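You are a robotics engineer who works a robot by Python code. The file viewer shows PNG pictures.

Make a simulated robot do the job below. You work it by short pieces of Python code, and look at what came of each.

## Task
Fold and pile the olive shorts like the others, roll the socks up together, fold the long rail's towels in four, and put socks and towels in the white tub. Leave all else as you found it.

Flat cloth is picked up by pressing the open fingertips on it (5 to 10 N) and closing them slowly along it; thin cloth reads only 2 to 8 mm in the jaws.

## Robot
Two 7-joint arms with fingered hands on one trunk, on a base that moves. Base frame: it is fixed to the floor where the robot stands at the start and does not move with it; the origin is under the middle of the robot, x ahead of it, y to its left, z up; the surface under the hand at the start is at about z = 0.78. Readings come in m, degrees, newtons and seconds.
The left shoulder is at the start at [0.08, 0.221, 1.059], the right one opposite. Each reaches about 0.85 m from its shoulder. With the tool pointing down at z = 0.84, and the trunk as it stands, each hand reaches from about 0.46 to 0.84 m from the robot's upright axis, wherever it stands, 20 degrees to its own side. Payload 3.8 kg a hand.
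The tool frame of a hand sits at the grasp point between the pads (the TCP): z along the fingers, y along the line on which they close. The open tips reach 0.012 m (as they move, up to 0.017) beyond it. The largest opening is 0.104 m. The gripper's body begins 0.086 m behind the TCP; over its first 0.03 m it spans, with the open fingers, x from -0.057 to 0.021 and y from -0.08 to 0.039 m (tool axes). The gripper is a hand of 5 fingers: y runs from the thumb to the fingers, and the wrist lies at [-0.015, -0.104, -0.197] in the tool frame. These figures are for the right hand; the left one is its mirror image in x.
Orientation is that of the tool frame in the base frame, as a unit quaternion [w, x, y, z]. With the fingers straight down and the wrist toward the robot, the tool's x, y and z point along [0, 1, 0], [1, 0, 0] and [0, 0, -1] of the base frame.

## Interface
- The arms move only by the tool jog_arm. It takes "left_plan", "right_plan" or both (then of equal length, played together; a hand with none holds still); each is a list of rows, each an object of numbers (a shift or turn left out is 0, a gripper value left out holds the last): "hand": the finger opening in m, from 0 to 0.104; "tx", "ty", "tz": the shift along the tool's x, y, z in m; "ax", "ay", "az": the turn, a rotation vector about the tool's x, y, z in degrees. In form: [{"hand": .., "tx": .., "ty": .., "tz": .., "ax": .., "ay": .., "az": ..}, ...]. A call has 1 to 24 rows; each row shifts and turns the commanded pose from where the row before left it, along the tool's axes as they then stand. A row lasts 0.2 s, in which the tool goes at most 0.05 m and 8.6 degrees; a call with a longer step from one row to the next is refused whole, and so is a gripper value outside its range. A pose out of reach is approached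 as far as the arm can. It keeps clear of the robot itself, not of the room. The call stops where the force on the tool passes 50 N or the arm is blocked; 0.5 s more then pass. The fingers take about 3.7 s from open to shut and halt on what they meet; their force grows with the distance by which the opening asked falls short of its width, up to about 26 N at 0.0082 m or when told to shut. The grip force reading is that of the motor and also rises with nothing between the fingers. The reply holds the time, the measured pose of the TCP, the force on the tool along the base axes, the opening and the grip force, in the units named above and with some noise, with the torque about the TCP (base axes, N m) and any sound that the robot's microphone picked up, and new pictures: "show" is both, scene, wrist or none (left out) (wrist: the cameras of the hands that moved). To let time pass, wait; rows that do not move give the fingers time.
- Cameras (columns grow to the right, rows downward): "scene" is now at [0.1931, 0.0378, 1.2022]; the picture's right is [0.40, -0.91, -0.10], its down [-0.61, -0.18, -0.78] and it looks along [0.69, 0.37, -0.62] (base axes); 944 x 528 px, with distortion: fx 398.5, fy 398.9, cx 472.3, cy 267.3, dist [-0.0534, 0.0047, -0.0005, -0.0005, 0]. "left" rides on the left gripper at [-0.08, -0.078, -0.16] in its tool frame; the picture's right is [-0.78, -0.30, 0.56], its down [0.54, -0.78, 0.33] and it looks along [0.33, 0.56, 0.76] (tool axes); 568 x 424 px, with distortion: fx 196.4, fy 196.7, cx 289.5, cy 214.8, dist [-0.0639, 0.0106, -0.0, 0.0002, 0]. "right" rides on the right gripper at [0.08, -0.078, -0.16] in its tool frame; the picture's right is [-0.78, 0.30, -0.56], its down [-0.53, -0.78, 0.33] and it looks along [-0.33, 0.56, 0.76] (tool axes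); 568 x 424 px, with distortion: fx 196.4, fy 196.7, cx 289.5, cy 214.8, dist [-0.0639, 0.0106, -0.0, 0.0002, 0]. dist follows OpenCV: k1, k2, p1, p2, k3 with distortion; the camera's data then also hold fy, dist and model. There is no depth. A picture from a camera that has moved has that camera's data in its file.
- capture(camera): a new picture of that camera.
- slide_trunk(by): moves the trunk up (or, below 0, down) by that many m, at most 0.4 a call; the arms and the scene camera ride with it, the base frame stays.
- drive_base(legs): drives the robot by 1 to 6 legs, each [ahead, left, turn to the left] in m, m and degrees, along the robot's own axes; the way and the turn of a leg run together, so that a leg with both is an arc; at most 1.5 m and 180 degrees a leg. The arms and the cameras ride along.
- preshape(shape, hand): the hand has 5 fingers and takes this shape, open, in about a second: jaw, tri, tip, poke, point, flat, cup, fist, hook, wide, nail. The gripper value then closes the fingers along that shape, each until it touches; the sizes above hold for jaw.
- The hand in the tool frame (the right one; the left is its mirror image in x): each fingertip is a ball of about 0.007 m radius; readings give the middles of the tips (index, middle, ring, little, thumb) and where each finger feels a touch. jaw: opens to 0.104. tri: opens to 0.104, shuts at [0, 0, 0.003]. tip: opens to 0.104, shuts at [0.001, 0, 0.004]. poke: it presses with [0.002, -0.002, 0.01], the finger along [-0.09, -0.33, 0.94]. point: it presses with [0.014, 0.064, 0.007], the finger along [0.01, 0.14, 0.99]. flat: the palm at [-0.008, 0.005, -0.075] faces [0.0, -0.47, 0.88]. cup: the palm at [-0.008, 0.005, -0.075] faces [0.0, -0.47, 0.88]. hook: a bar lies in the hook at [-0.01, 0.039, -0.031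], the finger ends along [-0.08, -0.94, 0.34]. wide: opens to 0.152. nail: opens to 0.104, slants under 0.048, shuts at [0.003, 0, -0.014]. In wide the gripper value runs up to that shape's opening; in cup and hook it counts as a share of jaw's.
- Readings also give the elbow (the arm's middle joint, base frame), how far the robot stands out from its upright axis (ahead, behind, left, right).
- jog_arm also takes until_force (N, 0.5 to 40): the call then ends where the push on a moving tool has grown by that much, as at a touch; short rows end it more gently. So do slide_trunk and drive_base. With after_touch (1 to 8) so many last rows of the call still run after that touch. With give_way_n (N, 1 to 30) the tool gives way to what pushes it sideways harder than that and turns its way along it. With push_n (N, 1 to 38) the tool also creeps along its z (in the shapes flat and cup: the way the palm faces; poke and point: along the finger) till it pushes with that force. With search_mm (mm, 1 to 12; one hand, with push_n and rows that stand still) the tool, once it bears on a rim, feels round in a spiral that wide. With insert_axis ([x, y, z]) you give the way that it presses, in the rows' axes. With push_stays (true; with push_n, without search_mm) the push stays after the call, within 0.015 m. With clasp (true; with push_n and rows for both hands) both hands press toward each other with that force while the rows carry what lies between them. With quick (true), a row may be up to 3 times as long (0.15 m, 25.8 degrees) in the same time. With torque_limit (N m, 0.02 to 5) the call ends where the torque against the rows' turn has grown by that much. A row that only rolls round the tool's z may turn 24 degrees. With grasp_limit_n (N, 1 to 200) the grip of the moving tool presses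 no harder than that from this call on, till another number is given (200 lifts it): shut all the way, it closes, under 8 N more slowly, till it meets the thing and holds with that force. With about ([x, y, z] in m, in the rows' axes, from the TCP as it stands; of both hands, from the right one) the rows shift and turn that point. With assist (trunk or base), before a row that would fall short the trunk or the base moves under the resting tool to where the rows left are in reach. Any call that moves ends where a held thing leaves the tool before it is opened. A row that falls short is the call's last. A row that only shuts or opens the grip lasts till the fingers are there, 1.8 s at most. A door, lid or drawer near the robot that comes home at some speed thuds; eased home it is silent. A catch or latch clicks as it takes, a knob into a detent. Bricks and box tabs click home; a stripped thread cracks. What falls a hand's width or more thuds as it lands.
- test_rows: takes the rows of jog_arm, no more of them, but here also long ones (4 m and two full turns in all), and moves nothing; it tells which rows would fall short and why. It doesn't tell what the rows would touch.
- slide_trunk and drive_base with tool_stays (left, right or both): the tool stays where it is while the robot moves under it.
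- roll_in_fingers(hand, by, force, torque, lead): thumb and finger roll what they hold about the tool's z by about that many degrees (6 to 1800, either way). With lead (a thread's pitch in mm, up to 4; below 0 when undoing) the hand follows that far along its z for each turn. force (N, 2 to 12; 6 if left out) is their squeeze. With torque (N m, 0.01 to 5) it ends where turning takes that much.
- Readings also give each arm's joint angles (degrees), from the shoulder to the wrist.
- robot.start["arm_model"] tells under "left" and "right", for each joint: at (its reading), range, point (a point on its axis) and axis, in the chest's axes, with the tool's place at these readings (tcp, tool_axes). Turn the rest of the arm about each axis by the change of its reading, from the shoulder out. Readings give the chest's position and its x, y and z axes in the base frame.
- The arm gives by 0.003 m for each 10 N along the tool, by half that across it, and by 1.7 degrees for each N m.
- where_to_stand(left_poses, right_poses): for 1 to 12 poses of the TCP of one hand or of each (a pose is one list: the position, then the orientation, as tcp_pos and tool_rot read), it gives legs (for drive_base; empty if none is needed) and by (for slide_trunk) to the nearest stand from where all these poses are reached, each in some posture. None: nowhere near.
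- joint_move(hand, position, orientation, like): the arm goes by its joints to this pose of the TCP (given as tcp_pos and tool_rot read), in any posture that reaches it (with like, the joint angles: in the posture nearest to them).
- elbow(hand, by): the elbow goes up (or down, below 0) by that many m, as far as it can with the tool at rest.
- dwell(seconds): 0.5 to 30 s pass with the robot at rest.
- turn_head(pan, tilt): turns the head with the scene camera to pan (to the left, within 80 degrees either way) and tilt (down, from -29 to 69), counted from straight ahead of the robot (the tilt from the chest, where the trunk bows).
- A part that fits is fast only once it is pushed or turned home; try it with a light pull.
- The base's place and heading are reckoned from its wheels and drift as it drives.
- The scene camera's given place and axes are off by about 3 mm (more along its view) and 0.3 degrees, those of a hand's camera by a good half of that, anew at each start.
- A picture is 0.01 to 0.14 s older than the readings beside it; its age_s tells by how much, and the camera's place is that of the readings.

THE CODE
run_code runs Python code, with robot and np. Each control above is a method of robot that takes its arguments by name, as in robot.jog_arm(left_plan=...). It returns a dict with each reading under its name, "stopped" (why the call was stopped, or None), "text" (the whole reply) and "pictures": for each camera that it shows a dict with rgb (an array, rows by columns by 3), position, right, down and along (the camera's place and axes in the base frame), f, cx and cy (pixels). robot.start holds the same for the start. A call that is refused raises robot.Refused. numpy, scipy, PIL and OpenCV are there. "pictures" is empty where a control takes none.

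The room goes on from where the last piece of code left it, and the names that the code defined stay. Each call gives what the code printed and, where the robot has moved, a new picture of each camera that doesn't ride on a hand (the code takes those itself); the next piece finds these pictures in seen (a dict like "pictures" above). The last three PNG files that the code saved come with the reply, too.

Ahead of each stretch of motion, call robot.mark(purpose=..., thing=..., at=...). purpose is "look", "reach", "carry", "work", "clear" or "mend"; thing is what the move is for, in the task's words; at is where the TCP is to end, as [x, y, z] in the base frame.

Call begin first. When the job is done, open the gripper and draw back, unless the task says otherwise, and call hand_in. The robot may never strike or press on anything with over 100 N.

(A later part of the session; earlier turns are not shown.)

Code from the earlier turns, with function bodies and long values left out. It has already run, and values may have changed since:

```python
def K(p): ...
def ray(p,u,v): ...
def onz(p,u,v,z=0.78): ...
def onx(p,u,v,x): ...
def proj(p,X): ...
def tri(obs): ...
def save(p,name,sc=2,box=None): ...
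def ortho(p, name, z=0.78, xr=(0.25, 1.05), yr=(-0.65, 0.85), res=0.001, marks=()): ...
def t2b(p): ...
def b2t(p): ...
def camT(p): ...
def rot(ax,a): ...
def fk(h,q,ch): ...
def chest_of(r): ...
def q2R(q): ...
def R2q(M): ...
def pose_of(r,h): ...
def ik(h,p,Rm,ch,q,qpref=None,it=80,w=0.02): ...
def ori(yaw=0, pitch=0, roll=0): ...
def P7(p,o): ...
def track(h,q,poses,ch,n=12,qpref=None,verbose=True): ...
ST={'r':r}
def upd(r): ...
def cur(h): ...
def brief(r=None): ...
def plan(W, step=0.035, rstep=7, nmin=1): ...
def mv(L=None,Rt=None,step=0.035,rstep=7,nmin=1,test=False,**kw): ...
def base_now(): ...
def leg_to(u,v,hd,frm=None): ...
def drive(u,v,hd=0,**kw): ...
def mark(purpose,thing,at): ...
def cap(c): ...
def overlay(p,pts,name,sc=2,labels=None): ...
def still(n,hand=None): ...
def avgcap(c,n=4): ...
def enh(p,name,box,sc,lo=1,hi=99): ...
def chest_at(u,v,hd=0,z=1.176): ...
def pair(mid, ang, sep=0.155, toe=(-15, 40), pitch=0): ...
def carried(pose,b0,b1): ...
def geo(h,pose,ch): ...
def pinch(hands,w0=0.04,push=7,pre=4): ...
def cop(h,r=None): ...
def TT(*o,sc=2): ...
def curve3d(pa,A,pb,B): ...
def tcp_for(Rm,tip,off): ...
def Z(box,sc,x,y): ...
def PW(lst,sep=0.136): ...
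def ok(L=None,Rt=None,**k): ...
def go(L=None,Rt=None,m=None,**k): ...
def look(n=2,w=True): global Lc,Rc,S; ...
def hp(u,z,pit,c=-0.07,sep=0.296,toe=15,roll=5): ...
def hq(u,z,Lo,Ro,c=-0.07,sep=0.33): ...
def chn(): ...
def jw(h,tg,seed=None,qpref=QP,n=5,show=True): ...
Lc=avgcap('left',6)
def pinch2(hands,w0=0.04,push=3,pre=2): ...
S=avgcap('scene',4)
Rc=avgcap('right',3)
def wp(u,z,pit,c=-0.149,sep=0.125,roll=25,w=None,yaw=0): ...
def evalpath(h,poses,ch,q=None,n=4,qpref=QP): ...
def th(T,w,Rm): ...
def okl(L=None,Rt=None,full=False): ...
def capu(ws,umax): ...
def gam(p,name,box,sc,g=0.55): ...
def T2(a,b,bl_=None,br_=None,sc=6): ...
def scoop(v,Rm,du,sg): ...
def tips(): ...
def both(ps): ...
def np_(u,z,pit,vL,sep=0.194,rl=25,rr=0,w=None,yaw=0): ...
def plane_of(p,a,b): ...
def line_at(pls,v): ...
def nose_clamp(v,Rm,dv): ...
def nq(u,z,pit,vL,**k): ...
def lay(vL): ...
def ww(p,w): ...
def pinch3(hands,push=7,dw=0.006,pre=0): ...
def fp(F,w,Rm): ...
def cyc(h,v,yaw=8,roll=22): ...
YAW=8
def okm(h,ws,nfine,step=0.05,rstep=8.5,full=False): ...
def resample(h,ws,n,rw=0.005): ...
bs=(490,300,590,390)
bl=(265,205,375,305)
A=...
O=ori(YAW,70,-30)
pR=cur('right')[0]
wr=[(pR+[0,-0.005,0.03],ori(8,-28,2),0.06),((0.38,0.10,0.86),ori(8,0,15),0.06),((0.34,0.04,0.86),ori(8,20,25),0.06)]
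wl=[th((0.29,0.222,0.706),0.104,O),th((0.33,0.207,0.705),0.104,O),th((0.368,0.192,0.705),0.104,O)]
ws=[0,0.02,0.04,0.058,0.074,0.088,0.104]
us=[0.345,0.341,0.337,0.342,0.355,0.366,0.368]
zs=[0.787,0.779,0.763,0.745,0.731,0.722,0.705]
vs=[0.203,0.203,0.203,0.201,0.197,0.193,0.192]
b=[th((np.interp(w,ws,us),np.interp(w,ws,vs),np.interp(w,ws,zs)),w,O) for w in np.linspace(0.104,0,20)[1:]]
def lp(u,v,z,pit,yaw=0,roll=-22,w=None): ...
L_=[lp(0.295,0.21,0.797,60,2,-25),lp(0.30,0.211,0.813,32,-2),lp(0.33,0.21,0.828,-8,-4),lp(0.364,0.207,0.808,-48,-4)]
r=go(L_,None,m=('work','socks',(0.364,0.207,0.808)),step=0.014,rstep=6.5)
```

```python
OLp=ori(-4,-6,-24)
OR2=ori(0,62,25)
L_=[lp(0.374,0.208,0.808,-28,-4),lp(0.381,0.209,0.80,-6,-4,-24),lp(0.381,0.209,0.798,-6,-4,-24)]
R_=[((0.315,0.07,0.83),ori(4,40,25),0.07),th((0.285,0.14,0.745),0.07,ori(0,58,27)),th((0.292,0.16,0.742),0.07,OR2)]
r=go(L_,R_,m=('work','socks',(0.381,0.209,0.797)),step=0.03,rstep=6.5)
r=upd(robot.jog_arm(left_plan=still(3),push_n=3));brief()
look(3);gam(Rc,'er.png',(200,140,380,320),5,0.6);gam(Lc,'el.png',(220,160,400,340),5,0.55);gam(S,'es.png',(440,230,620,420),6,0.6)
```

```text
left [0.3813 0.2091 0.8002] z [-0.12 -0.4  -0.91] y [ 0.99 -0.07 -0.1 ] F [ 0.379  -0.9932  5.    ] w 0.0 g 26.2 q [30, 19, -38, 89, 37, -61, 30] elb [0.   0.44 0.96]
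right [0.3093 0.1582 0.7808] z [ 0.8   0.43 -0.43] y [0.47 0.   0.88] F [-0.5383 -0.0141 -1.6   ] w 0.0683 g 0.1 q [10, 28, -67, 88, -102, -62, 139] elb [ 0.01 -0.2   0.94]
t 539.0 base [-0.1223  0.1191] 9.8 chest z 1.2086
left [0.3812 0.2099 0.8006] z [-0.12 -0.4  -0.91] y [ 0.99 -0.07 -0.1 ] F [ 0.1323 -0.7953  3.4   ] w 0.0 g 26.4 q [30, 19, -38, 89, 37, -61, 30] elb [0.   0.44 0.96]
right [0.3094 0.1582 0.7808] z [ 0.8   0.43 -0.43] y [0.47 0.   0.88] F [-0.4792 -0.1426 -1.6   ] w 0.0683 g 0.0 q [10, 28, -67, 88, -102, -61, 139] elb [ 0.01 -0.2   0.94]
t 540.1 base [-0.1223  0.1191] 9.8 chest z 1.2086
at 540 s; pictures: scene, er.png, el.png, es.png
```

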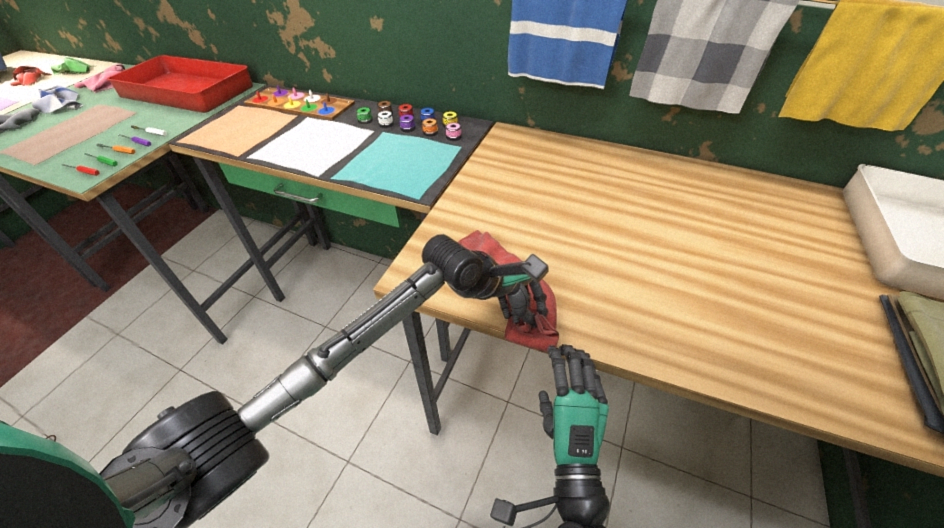

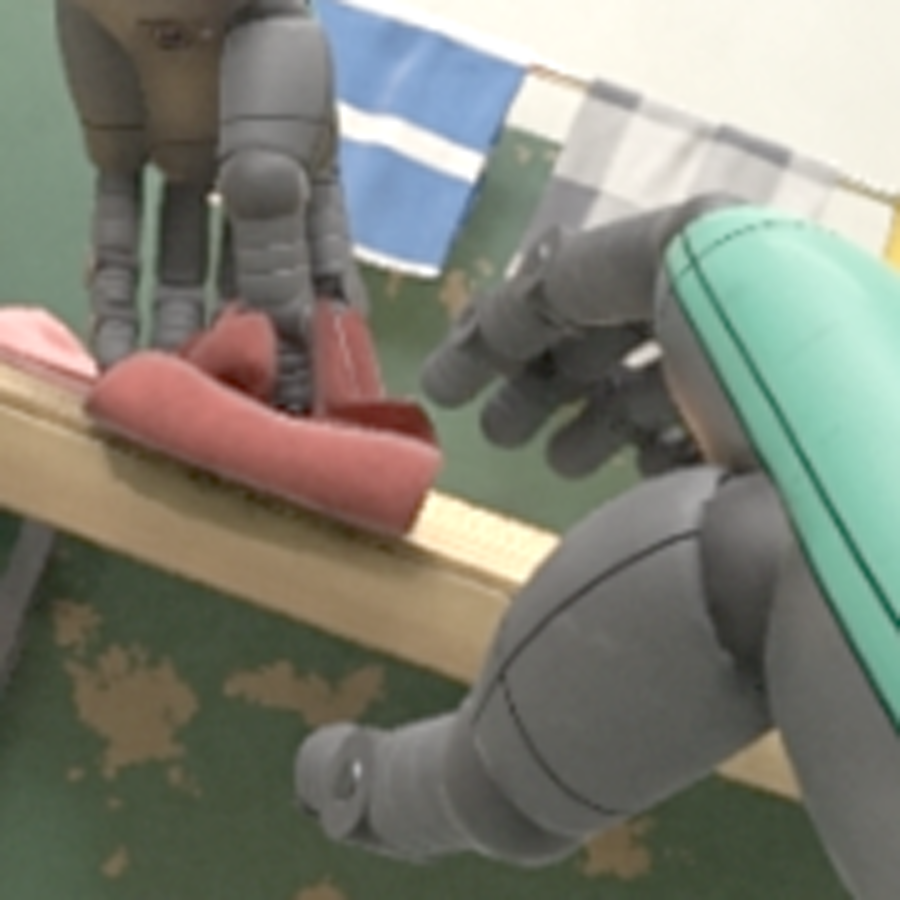

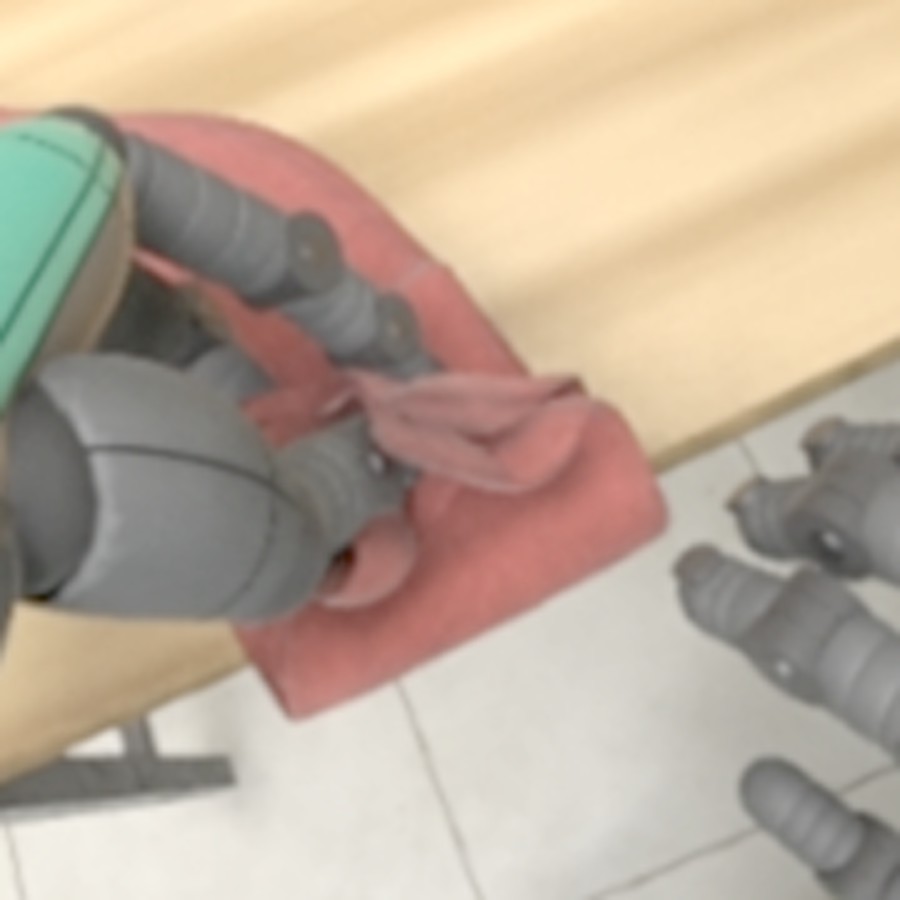

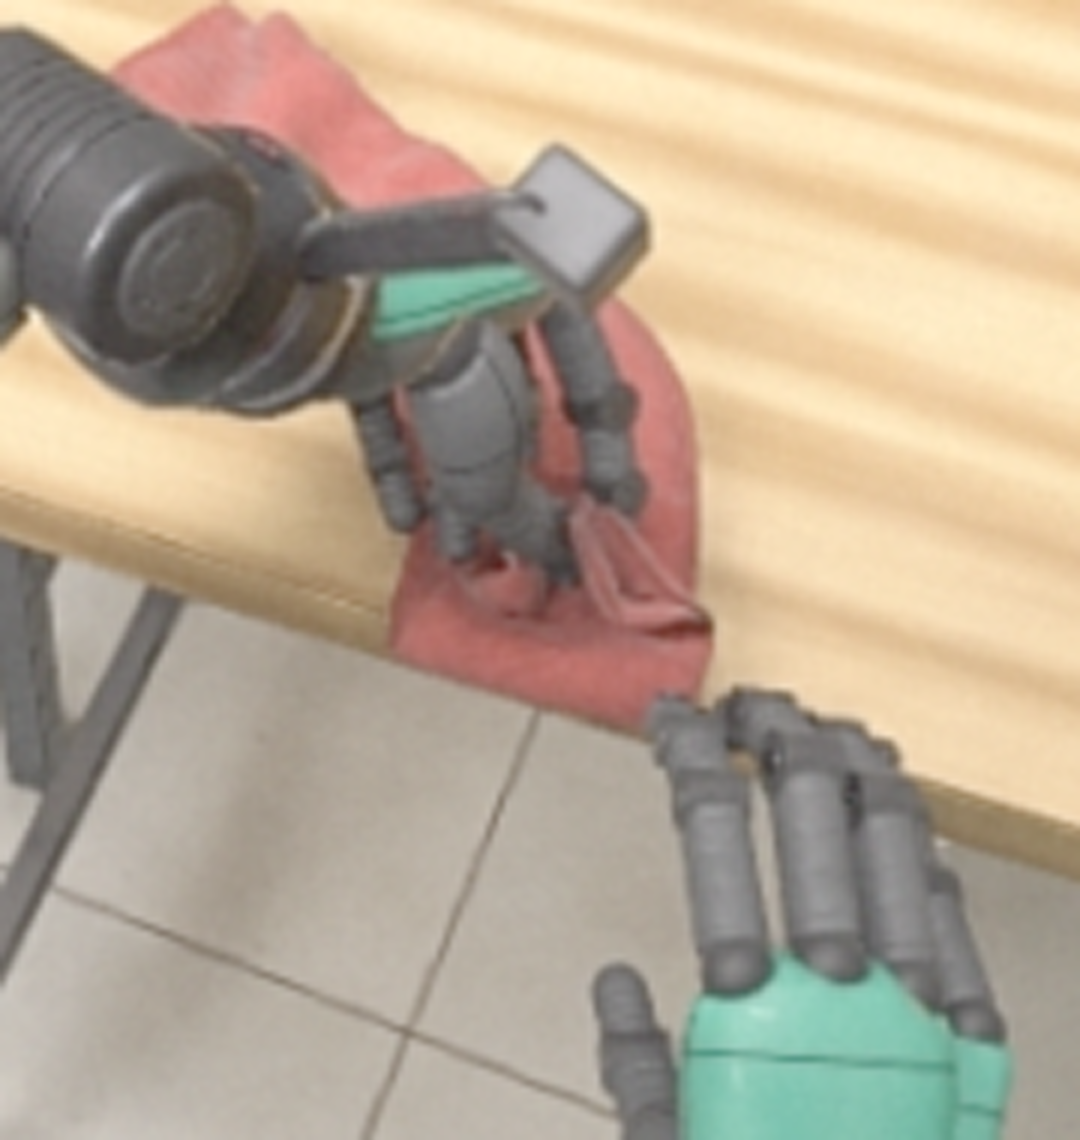

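```python
look(3)
print(brief()); print(tips())
```

```text
left [0.3812 0.2099 0.8006] z [-0.12 -0.4  -0.91] y [ 0.99 -0.07 -0.1 ] F [ 0.1323 -0.7953  3.4   ] w 0.0 g 26.4 q [30, 19, -38, 89, 37, -61, 30] elb [0.   0.44 0.96]
right [0.3094 0.1582 0.7808] z [ 0.8   0.43 -0.43] y [0.47 0.   0.88] F [-0.4792 -0.1426 -1.6   ] w 0.0683 g 0.0 q [10, 28, -67, 88, -102, -61, 139] elb [ 0.01 -0.2   0.94]
t 540.1 base [-0.1223  0.1191] 9.8 chest z 1.2086
None
left_fingertips: [[-0.0135, 0.0102, 0.0055], [0.011, -0.0033, 0.0023], [0.0266, -0.0026, -0.0004], [0.0427, 0.0003, -0.0123], [-0.0042, 0.0006, 0.0013]]
right_fingertips: [[0.006, 0.0416, 0.0044], [-0.0104, 0.042, 0.0044], [-0.0279, 0.0422, 0.0018], [-0.0431, 0.044, -0.0128], [-0.0002, -0.0427, 0.0035]]
None
at 540 s; pictures: s.png, l.png, r.png
```

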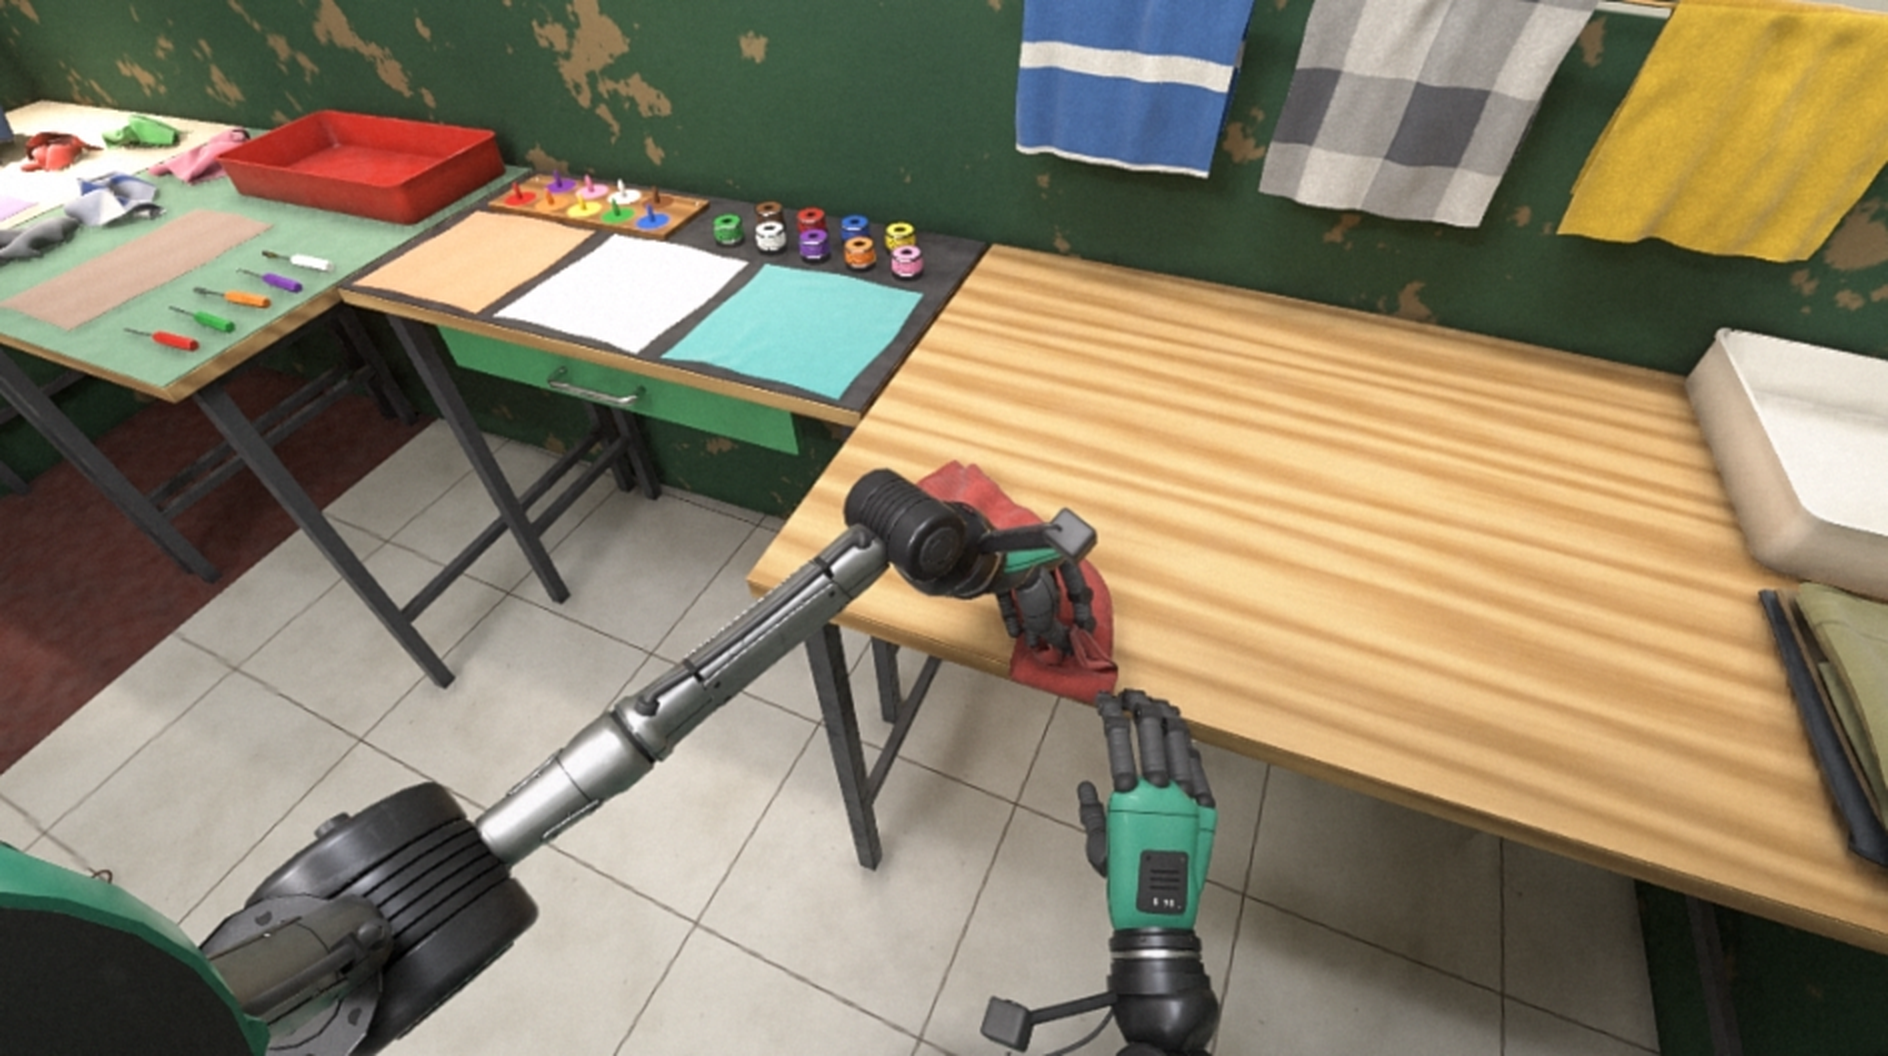

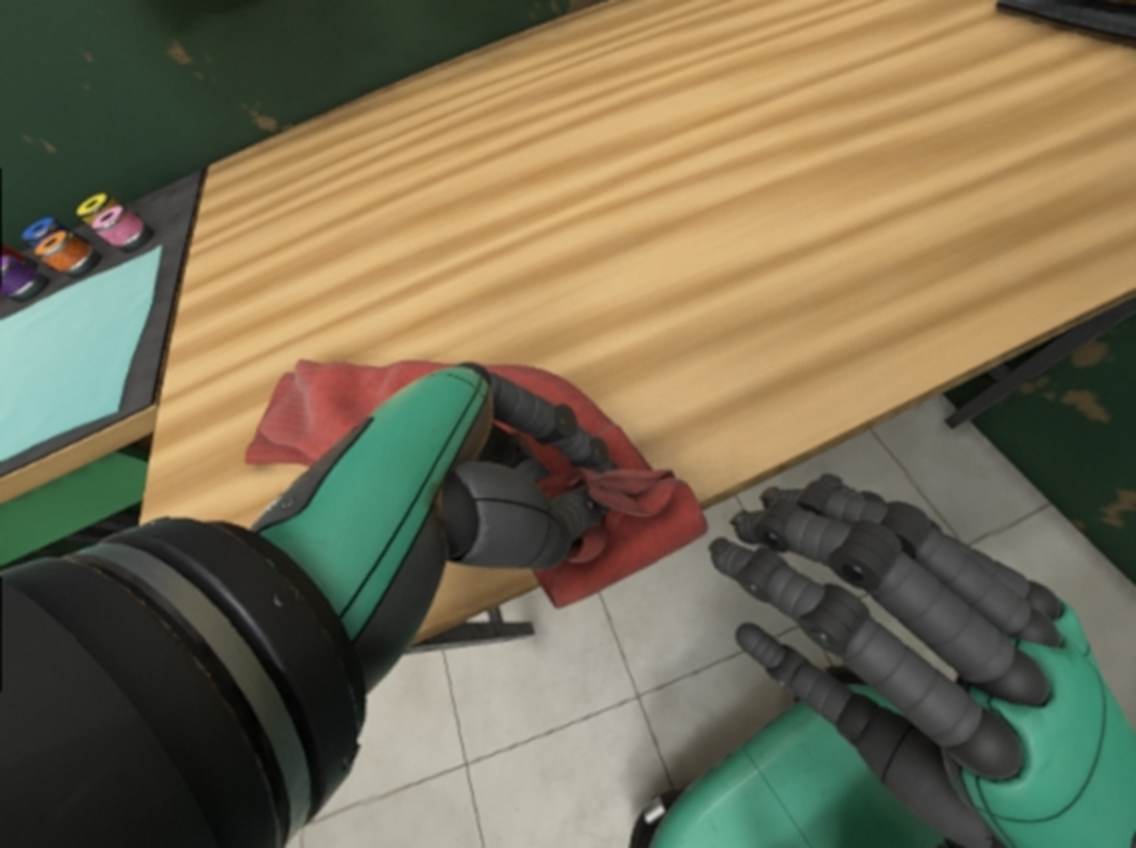

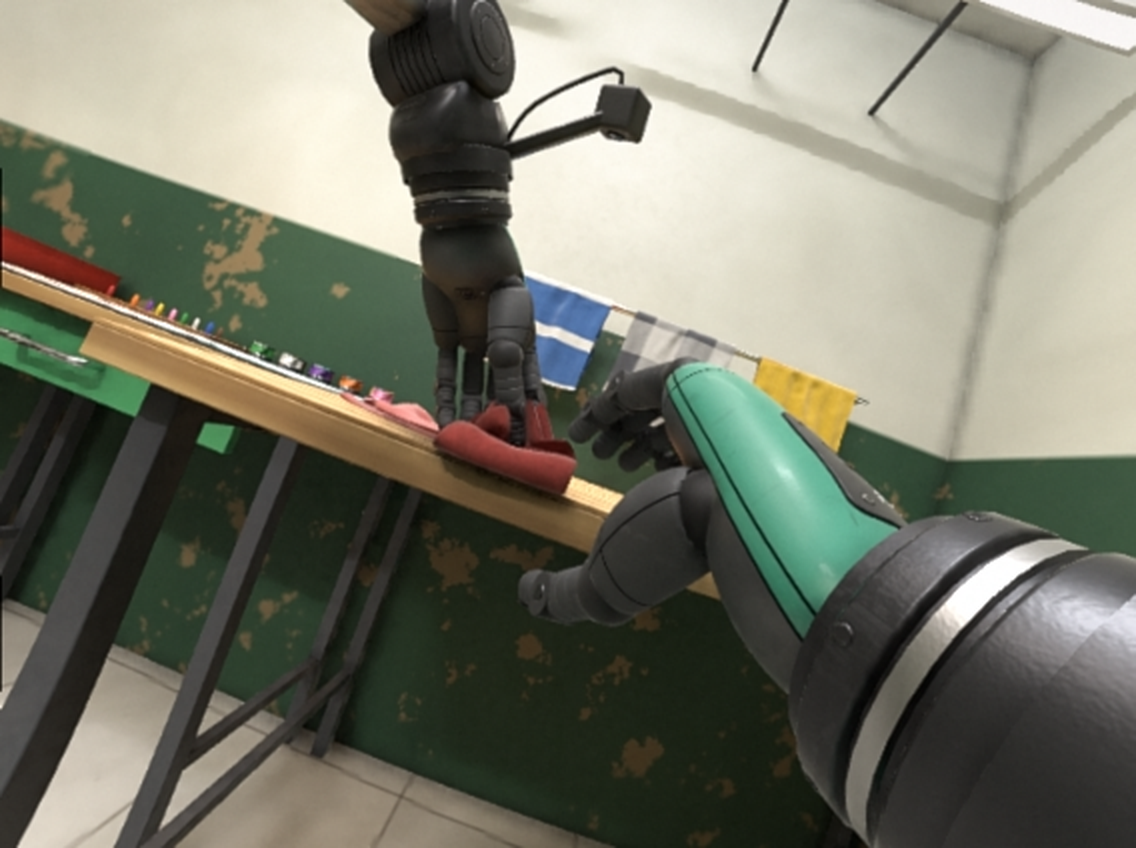

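```python
bl=(240,190,380,320);br=(190,170,330,280);bs=(480,280,600,380)
gam(Lc,'a.png',bl,8,0.6);gam(Rc,'b.png',br,8,0.6);gam(S,'c.png',bs,8,0.6)
```

```text
at 540 s; pictures: a.png, b.png, c.png
```

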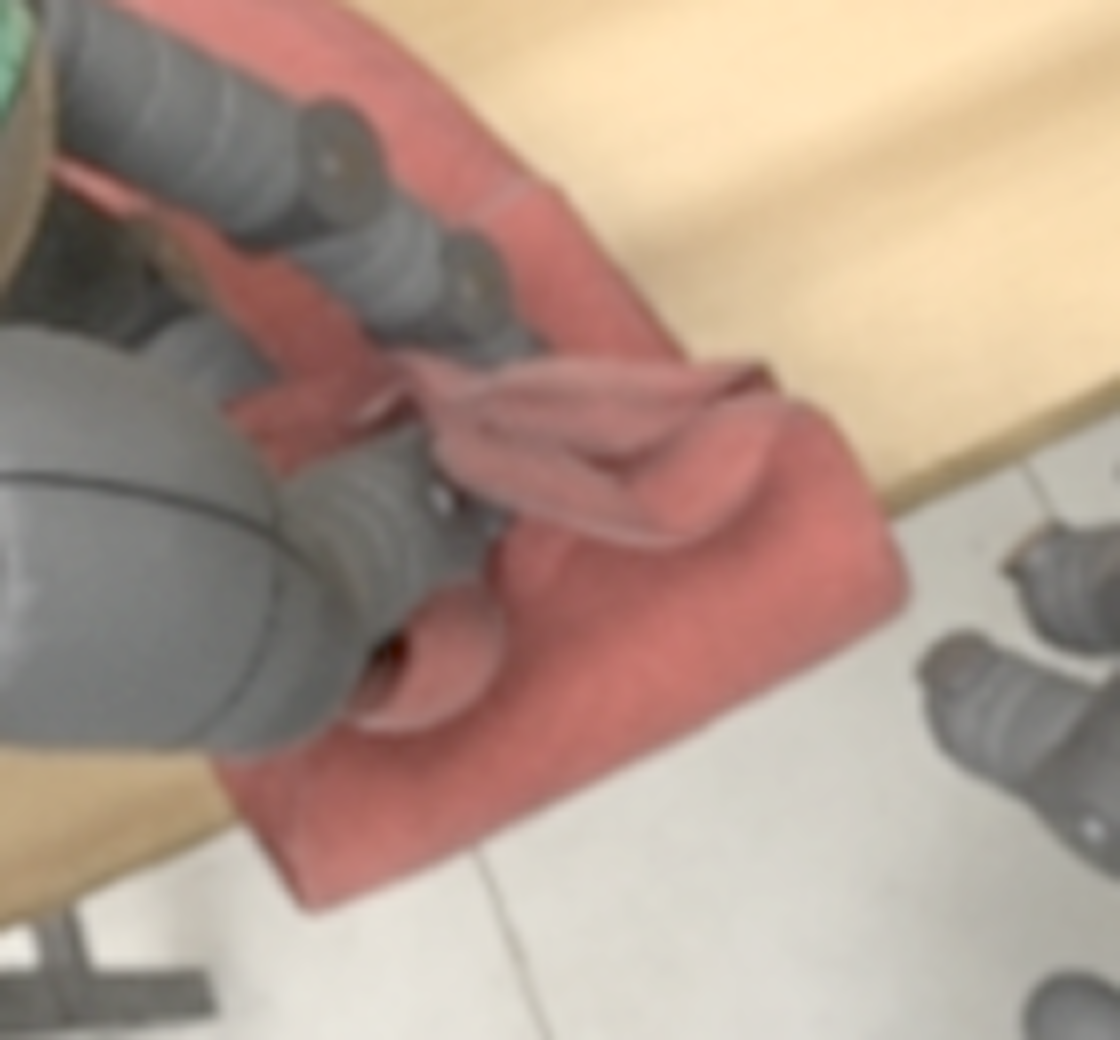

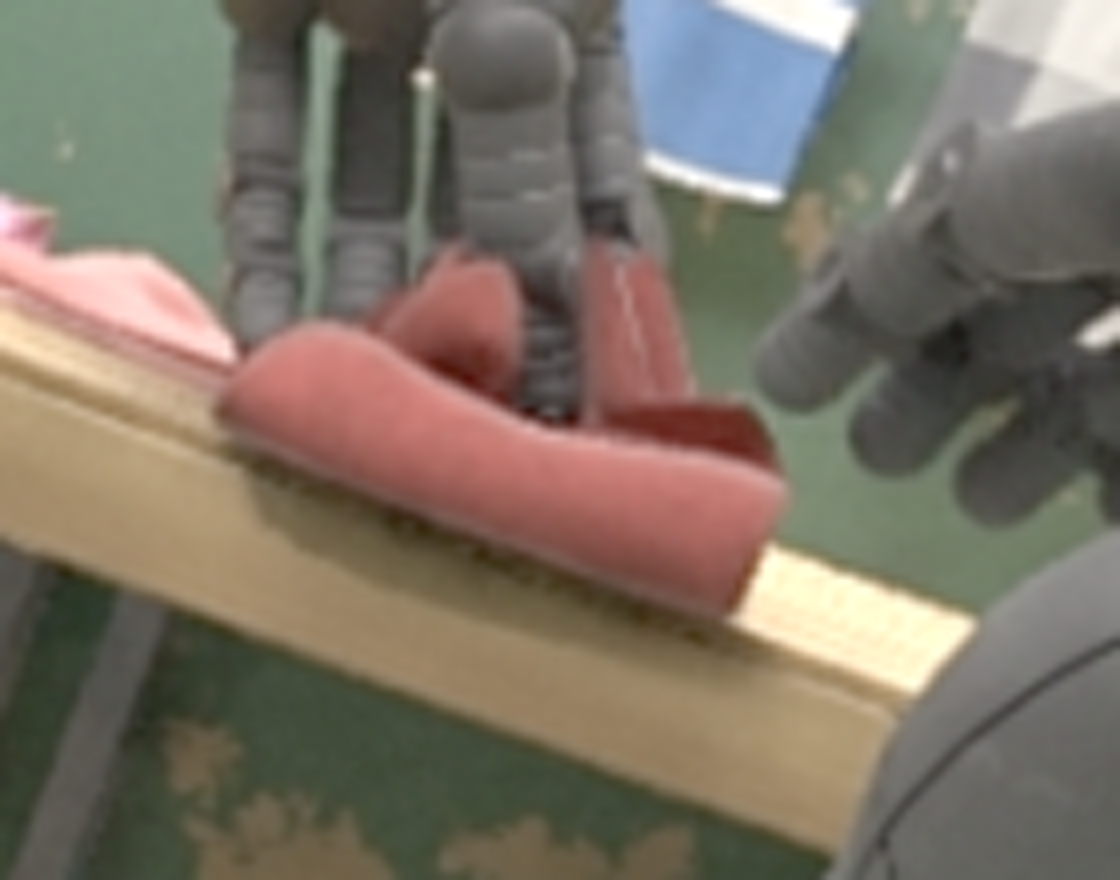

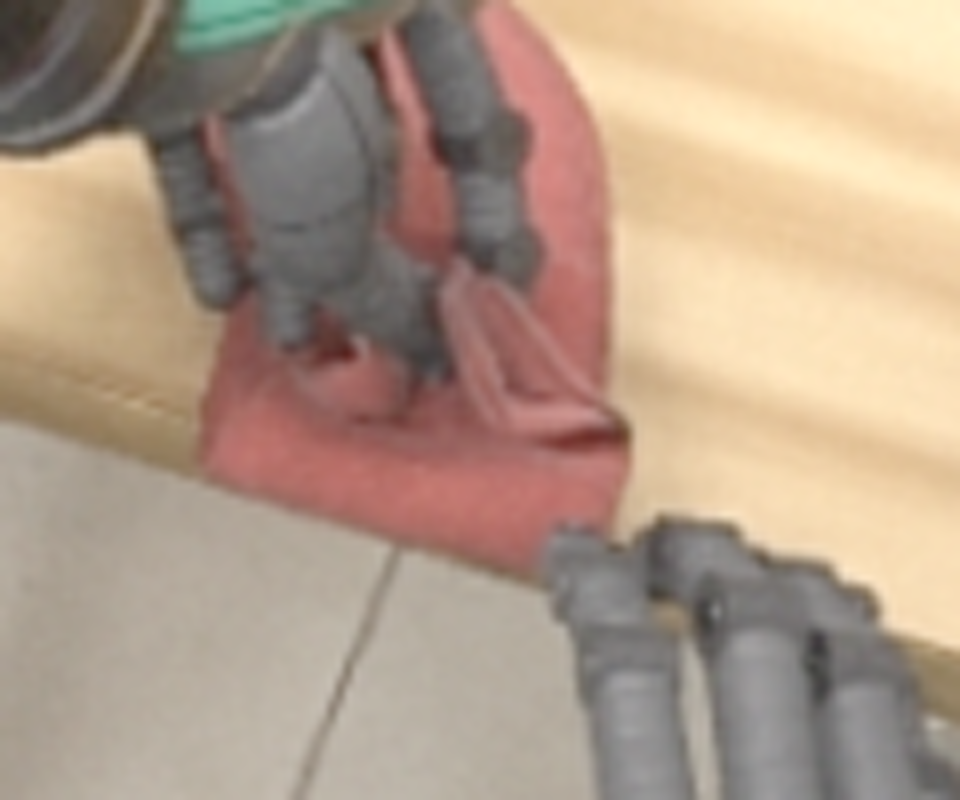

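```python
TT((Lc,)+Z(bl,8,310,910),(S,)+Z(bs,8,205,470),(Rc,)+Z(br,8,235,400))
TT((Lc,)+Z(bl,8,908,595),(Rc,)+Z(br,8,770,540))
for (x,y) in [(0,925),(240,820),(890,515),(1120,400)]:
    a=Z(bl,8,x,y);print(onz(Lc,a[0]/2,a[1]/2,0.778))
for (x,y) in [(0,365),(200,425),(820,610),(960,655)]:
    a=Z(bs,8,x,y);print('S',onz(S,a[0]/2,a[1]/2,0.778))
def ft(h):
    p,Rm=cur(h);return np.array([p+Rm@np.array(t) for t in ST['r'][h+'_fingertips']])
print(ft('left'));print(ft('right'))
```

```text
[0.3453 0.2445 0.7833] [[-1.0, 0.9], [1.0, 0.1], [-0.4, 0.1]]
   [0.3485 0.1623 0.7918] [[-0.3, 0.2], [0.3, 0.0]]
[0.36   0.2826 0.778 ]
[0.3597 0.2488 0.778 ]
[0.3604 0.1556 0.778 ]
[0.361  0.1209 0.778 ]
S [0.3573 0.2962 0.778 ]
S [0.3582 0.2515 0.778 ]
S [0.361  0.1212 0.778 ]
S [0.3607 0.0931 0.778 ]
[[0.3904 0.1946 0.8001]
 [0.3779 0.2192 0.7944]
 [0.3792 0.2345 0.7904]
 [0.3839 0.2538 0.7943]
 [0.3815 0.2055 0.8011]]
[[0.3302 0.1656 0.8168]
 [0.3366 0.1508 0.8139]
 [0.3412 0.1339 0.8118]
 [0.3362 0.1139 0.8166]
 [0.2922 0.1593 0.7416]]
at 540 s; pictures: none, as the robot has not moved
```

```python
TT((Lc,)+Z(bl,8,440,495),(Rc,)+Z(br,8,565,275))
OR3=ori(0,70,25)
pl,Rl=cur('left')
Rw=[th((0.305,0.168,0.752),0.056,ori(0,65,25)),th((0.325,0.177,0.760),0.044,ori(0,68,25)),th((0.340,0.183,0.764),0.036,OR3),th((0.349,0.186,0.765),0.034,OR3)]
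Lw=[(pl+np.array([-0.012*f,0,0]),Rl) for f in (0.4,0.8,1,1)]
print(ok(Lw,Rw,step=0.008))
# flip 2 test
F2=[th((0.349,0.186,0.787),0.0,OR3),lp(0.32,0.188,0.795,66,-12,24),lp(0.285,0.19,0.798,58,-25,22),lp(0.29,0.19,0.815,32,-14,22),lp(0.322,0.19,0.832,-8,5,22),lp(0.358,0.19,0.812,-45,20,22),lp(0.373,0.19,0.803,-8,22,24)]
print(okm('right',Rw+F2,len(Rw+F2),step=0.05,rstep=8.5))
print(okl(None,Rw+F2))
```

```text
[0.3747 0.209  0.8208] [[-1.1, 0.8], [0.8, 0.3]]
every row is in reach
(29, 29, 'every row is in reach')
every row is in reach
at 540 s; pictures: scene
```

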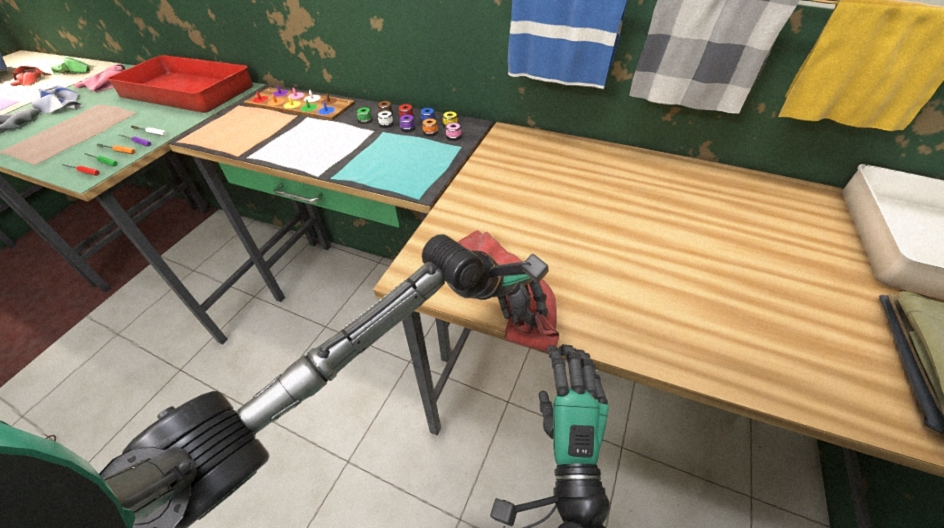

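```python
Rw=[th((0.305,0.167,0.752),0.056,ori(0,65,25)),th((0.325,0.176,0.760),0.044,ori(0,68,25)),th((0.340,0.182,0.764),0.036,OR3),th((0.349,0.185,0.765),0.034,OR3)]
r=go(Lw,Rw,m=('reach','socks',Rw[-1][0]),step=0.008)
look(2);print(ft('left'));print(ft('right'));tips()
gam(Lc,'a.png',bl,8,0.6);gam(Rc,'b.png',(220,150,360,270),8,0.6);gam(S,'c.png',bs,8,0.6)
```

```text
left [0.3704 0.2106 0.8008] z [-0.12 -0.4  -0.91] y [ 0.99 -0.07 -0.1 ] F [2.3512 0.3031 3.1   ] w 0.0 g 25.2 q [28, 20, -38, 92, 37, -61, 31] elb [-0.01  0.44  0.96]
right [0.3548 0.1839 0.7897] z [ 0.85  0.42 -0.31] y [ 0.34 -0.    0.94] F [-1.3542 -0.7785 -1.    ] w 0.0333 g 0.0 q [18, 20, -68, 73, -108, -65, 145] elb [ 0.04 -0.16  0.93]
t 542.4 base [-0.1223  0.1191] 9.8 chest z 1.2086
[[0.3795 0.1953 0.8003]
 [0.367  0.2199 0.7946]
 [0.3696 0.2356 0.7896]
 [0.3731 0.2545 0.7946]
 [0.3707 0.2062 0.8013]]
[[0.3648 0.1901 0.8131]
 [0.3703 0.1756 0.8093]
 [0.3746 0.158  0.8079]
 [0.3709 0.1398 0.8113]
 [0.349  0.1848 0.7662]]
left_fingertips: [[-0.0135, 0.0102, 0.0055], [0.011, -0.0033, 0.0023], [0.0274, -0.0013, 0.0002], [0.0427, 0.0003, -0.0123], [-0.0042, 0.0006, 0.0013]]
right_fingertips: [[0.0051, 0.0254, 0.0039], [-0.0108, 0.0237, 0.0036], [-0.0286, 0.0239, 0.0003], [-0.0432, 0.026, -0.0116], [-0.0003, -0.0241, 0.0026]]
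at 542 s; pictures: scene, a.png, b.png, c.png
```

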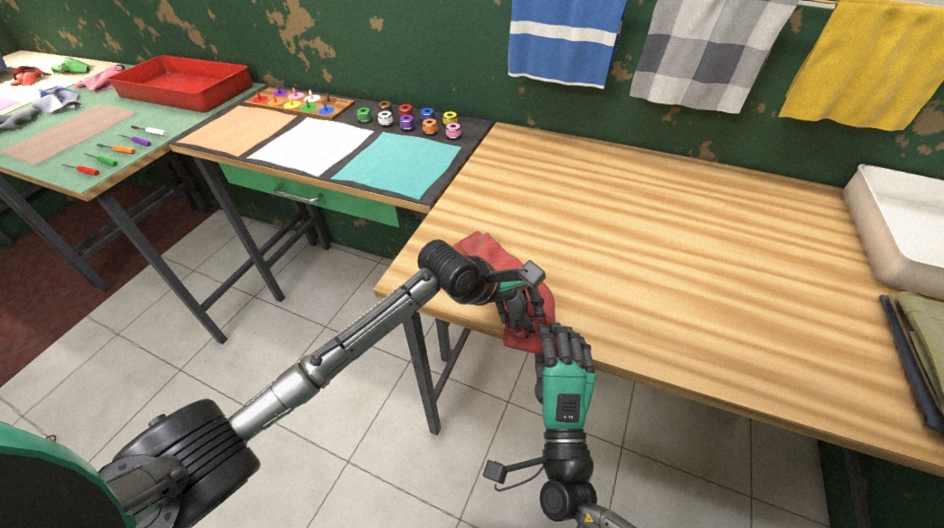

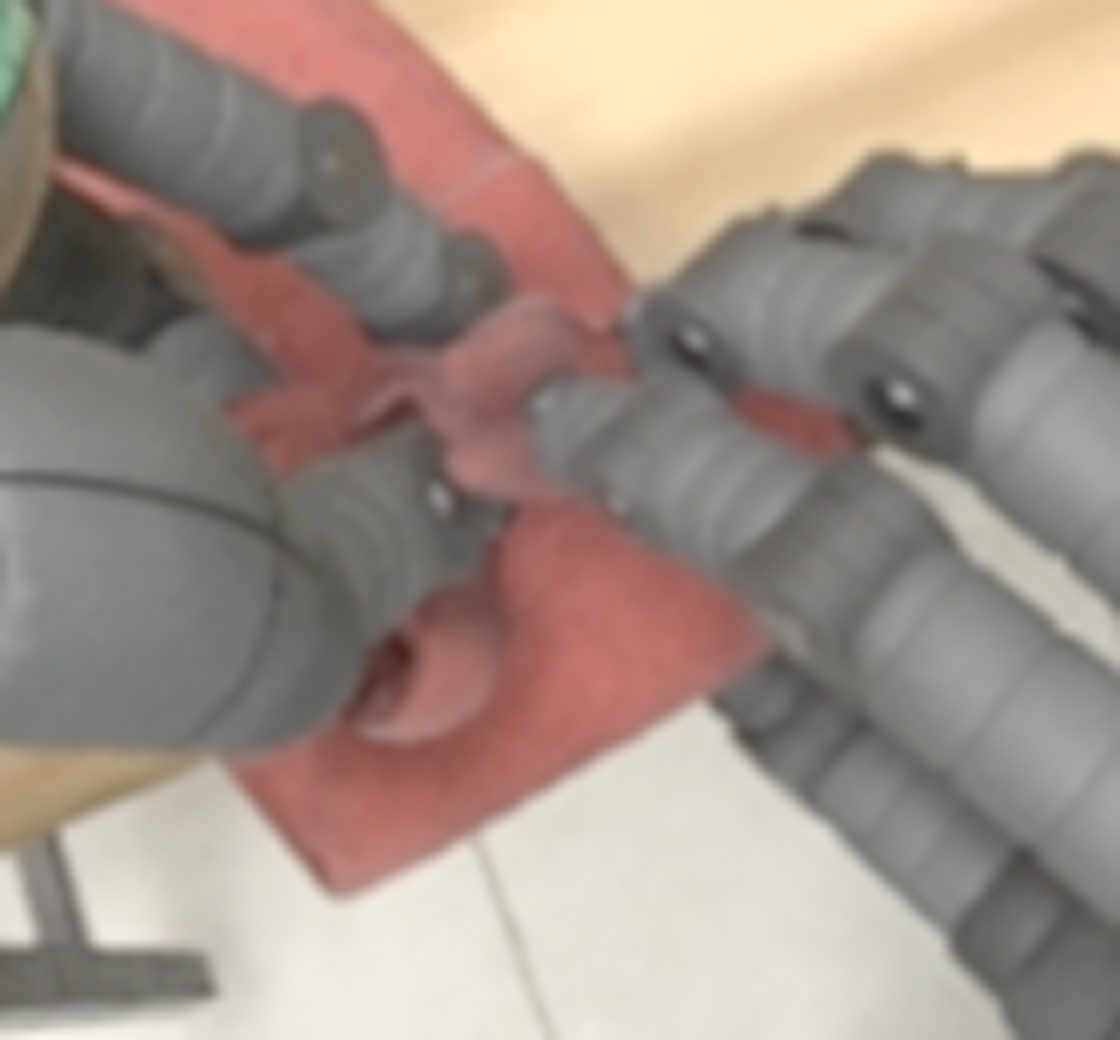

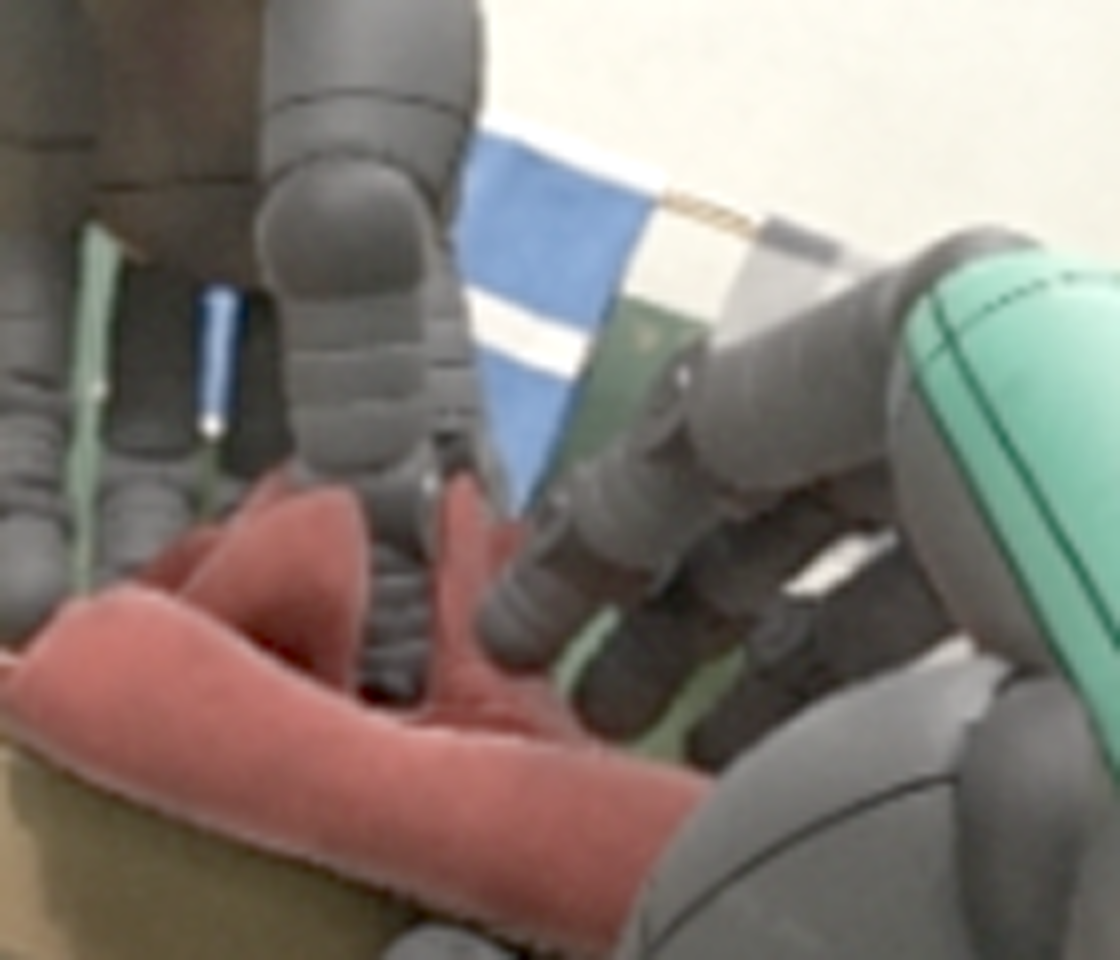

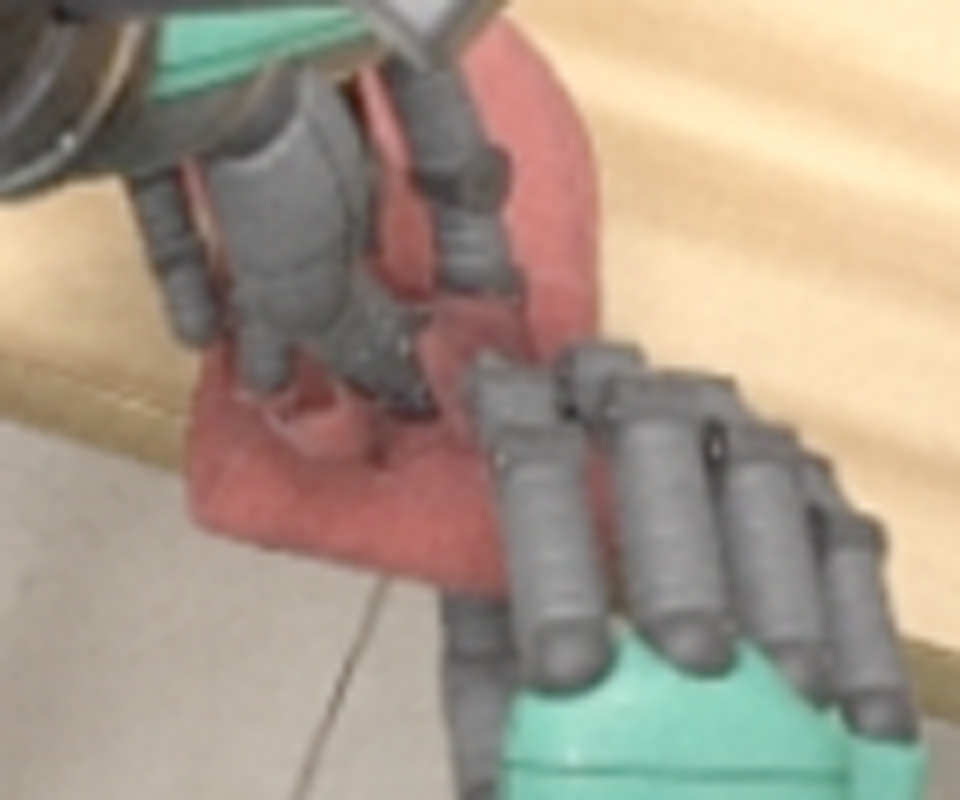

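```python
def shut_up(T,Rm,w0,z0,z1=0.785,du=0.0):
    n=int(np.ceil(w0/0.005));ws=np.linspace(w0,0,n+1)[1:]
    b=[th((T[0]+du*(1-w/w0),T[1],z0+(z1-z0)*min(1,(1-w/w0)*1.15)),w,Rm) for w in ws]
    return b+[b[-1]]*4
b=shut_up((0.349,0.185),OR3,0.034,0.765,0.785,0.001)
r=go(None,b,m=('reach','socks',b[-1][0]))
print(r['stopped'])
look(2);print(ft('right'));tips()
gam(Lc,'a.png',bl,8,0.6);gam(Rc,'b.png',(220,150,360,270),8,0.6);gam(S,'c.png',bs,8,0.6)
```

```text
left [0.37   0.2104 0.8005] z [-0.12 -0.4  -0.91] y [ 0.99 -0.07 -0.1 ] F [ 1.4518 -0.1106  3.4   ] w 0.0 g 25.6 q [28, 20, -38, 92, 37, -62, 31] elb [-0.01  0.44  0.96]
right [0.35   0.1837 0.7933] z [ 0.85  0.42 -0.31] y [0.34 0.   0.94] F [-1.4171  0.2043 -2.3   ] w 0.007 g 25.5 q [17, 21, -68, 75, -108, -65, 144] elb [ 0.04 -0.16  0.93]
t 545.0 base [-0.1223  0.1191] 9.8 chest z 1.2086
None
[[0.3553 0.1922 0.8052]
 [0.3622 0.1755 0.8019]
 [0.363  0.158  0.7954]
 [0.3592 0.1399 0.7991]
 [0.3483 0.1859 0.7884]]
left_fingertips: [[-0.0135, 0.0102, 0.0055], [0.011, -0.0033, 0.0023], [0.027, -0.0015, -0.0017], [0.0427, 0.0003, -0.0123], [-0.0042, 0.0006, 0.0013]]
right_fingertips: [[0.0073, 0.013, 0.0044], [-0.0111, 0.0122, 0.0043], [-0.0282, 0.0063, -0.0003], [-0.0426, 0.0084, -0.0123], [0.002, -0.0052, 0.001]]
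at 546 s; pictures: scene, a.png, b.png, c.png
```

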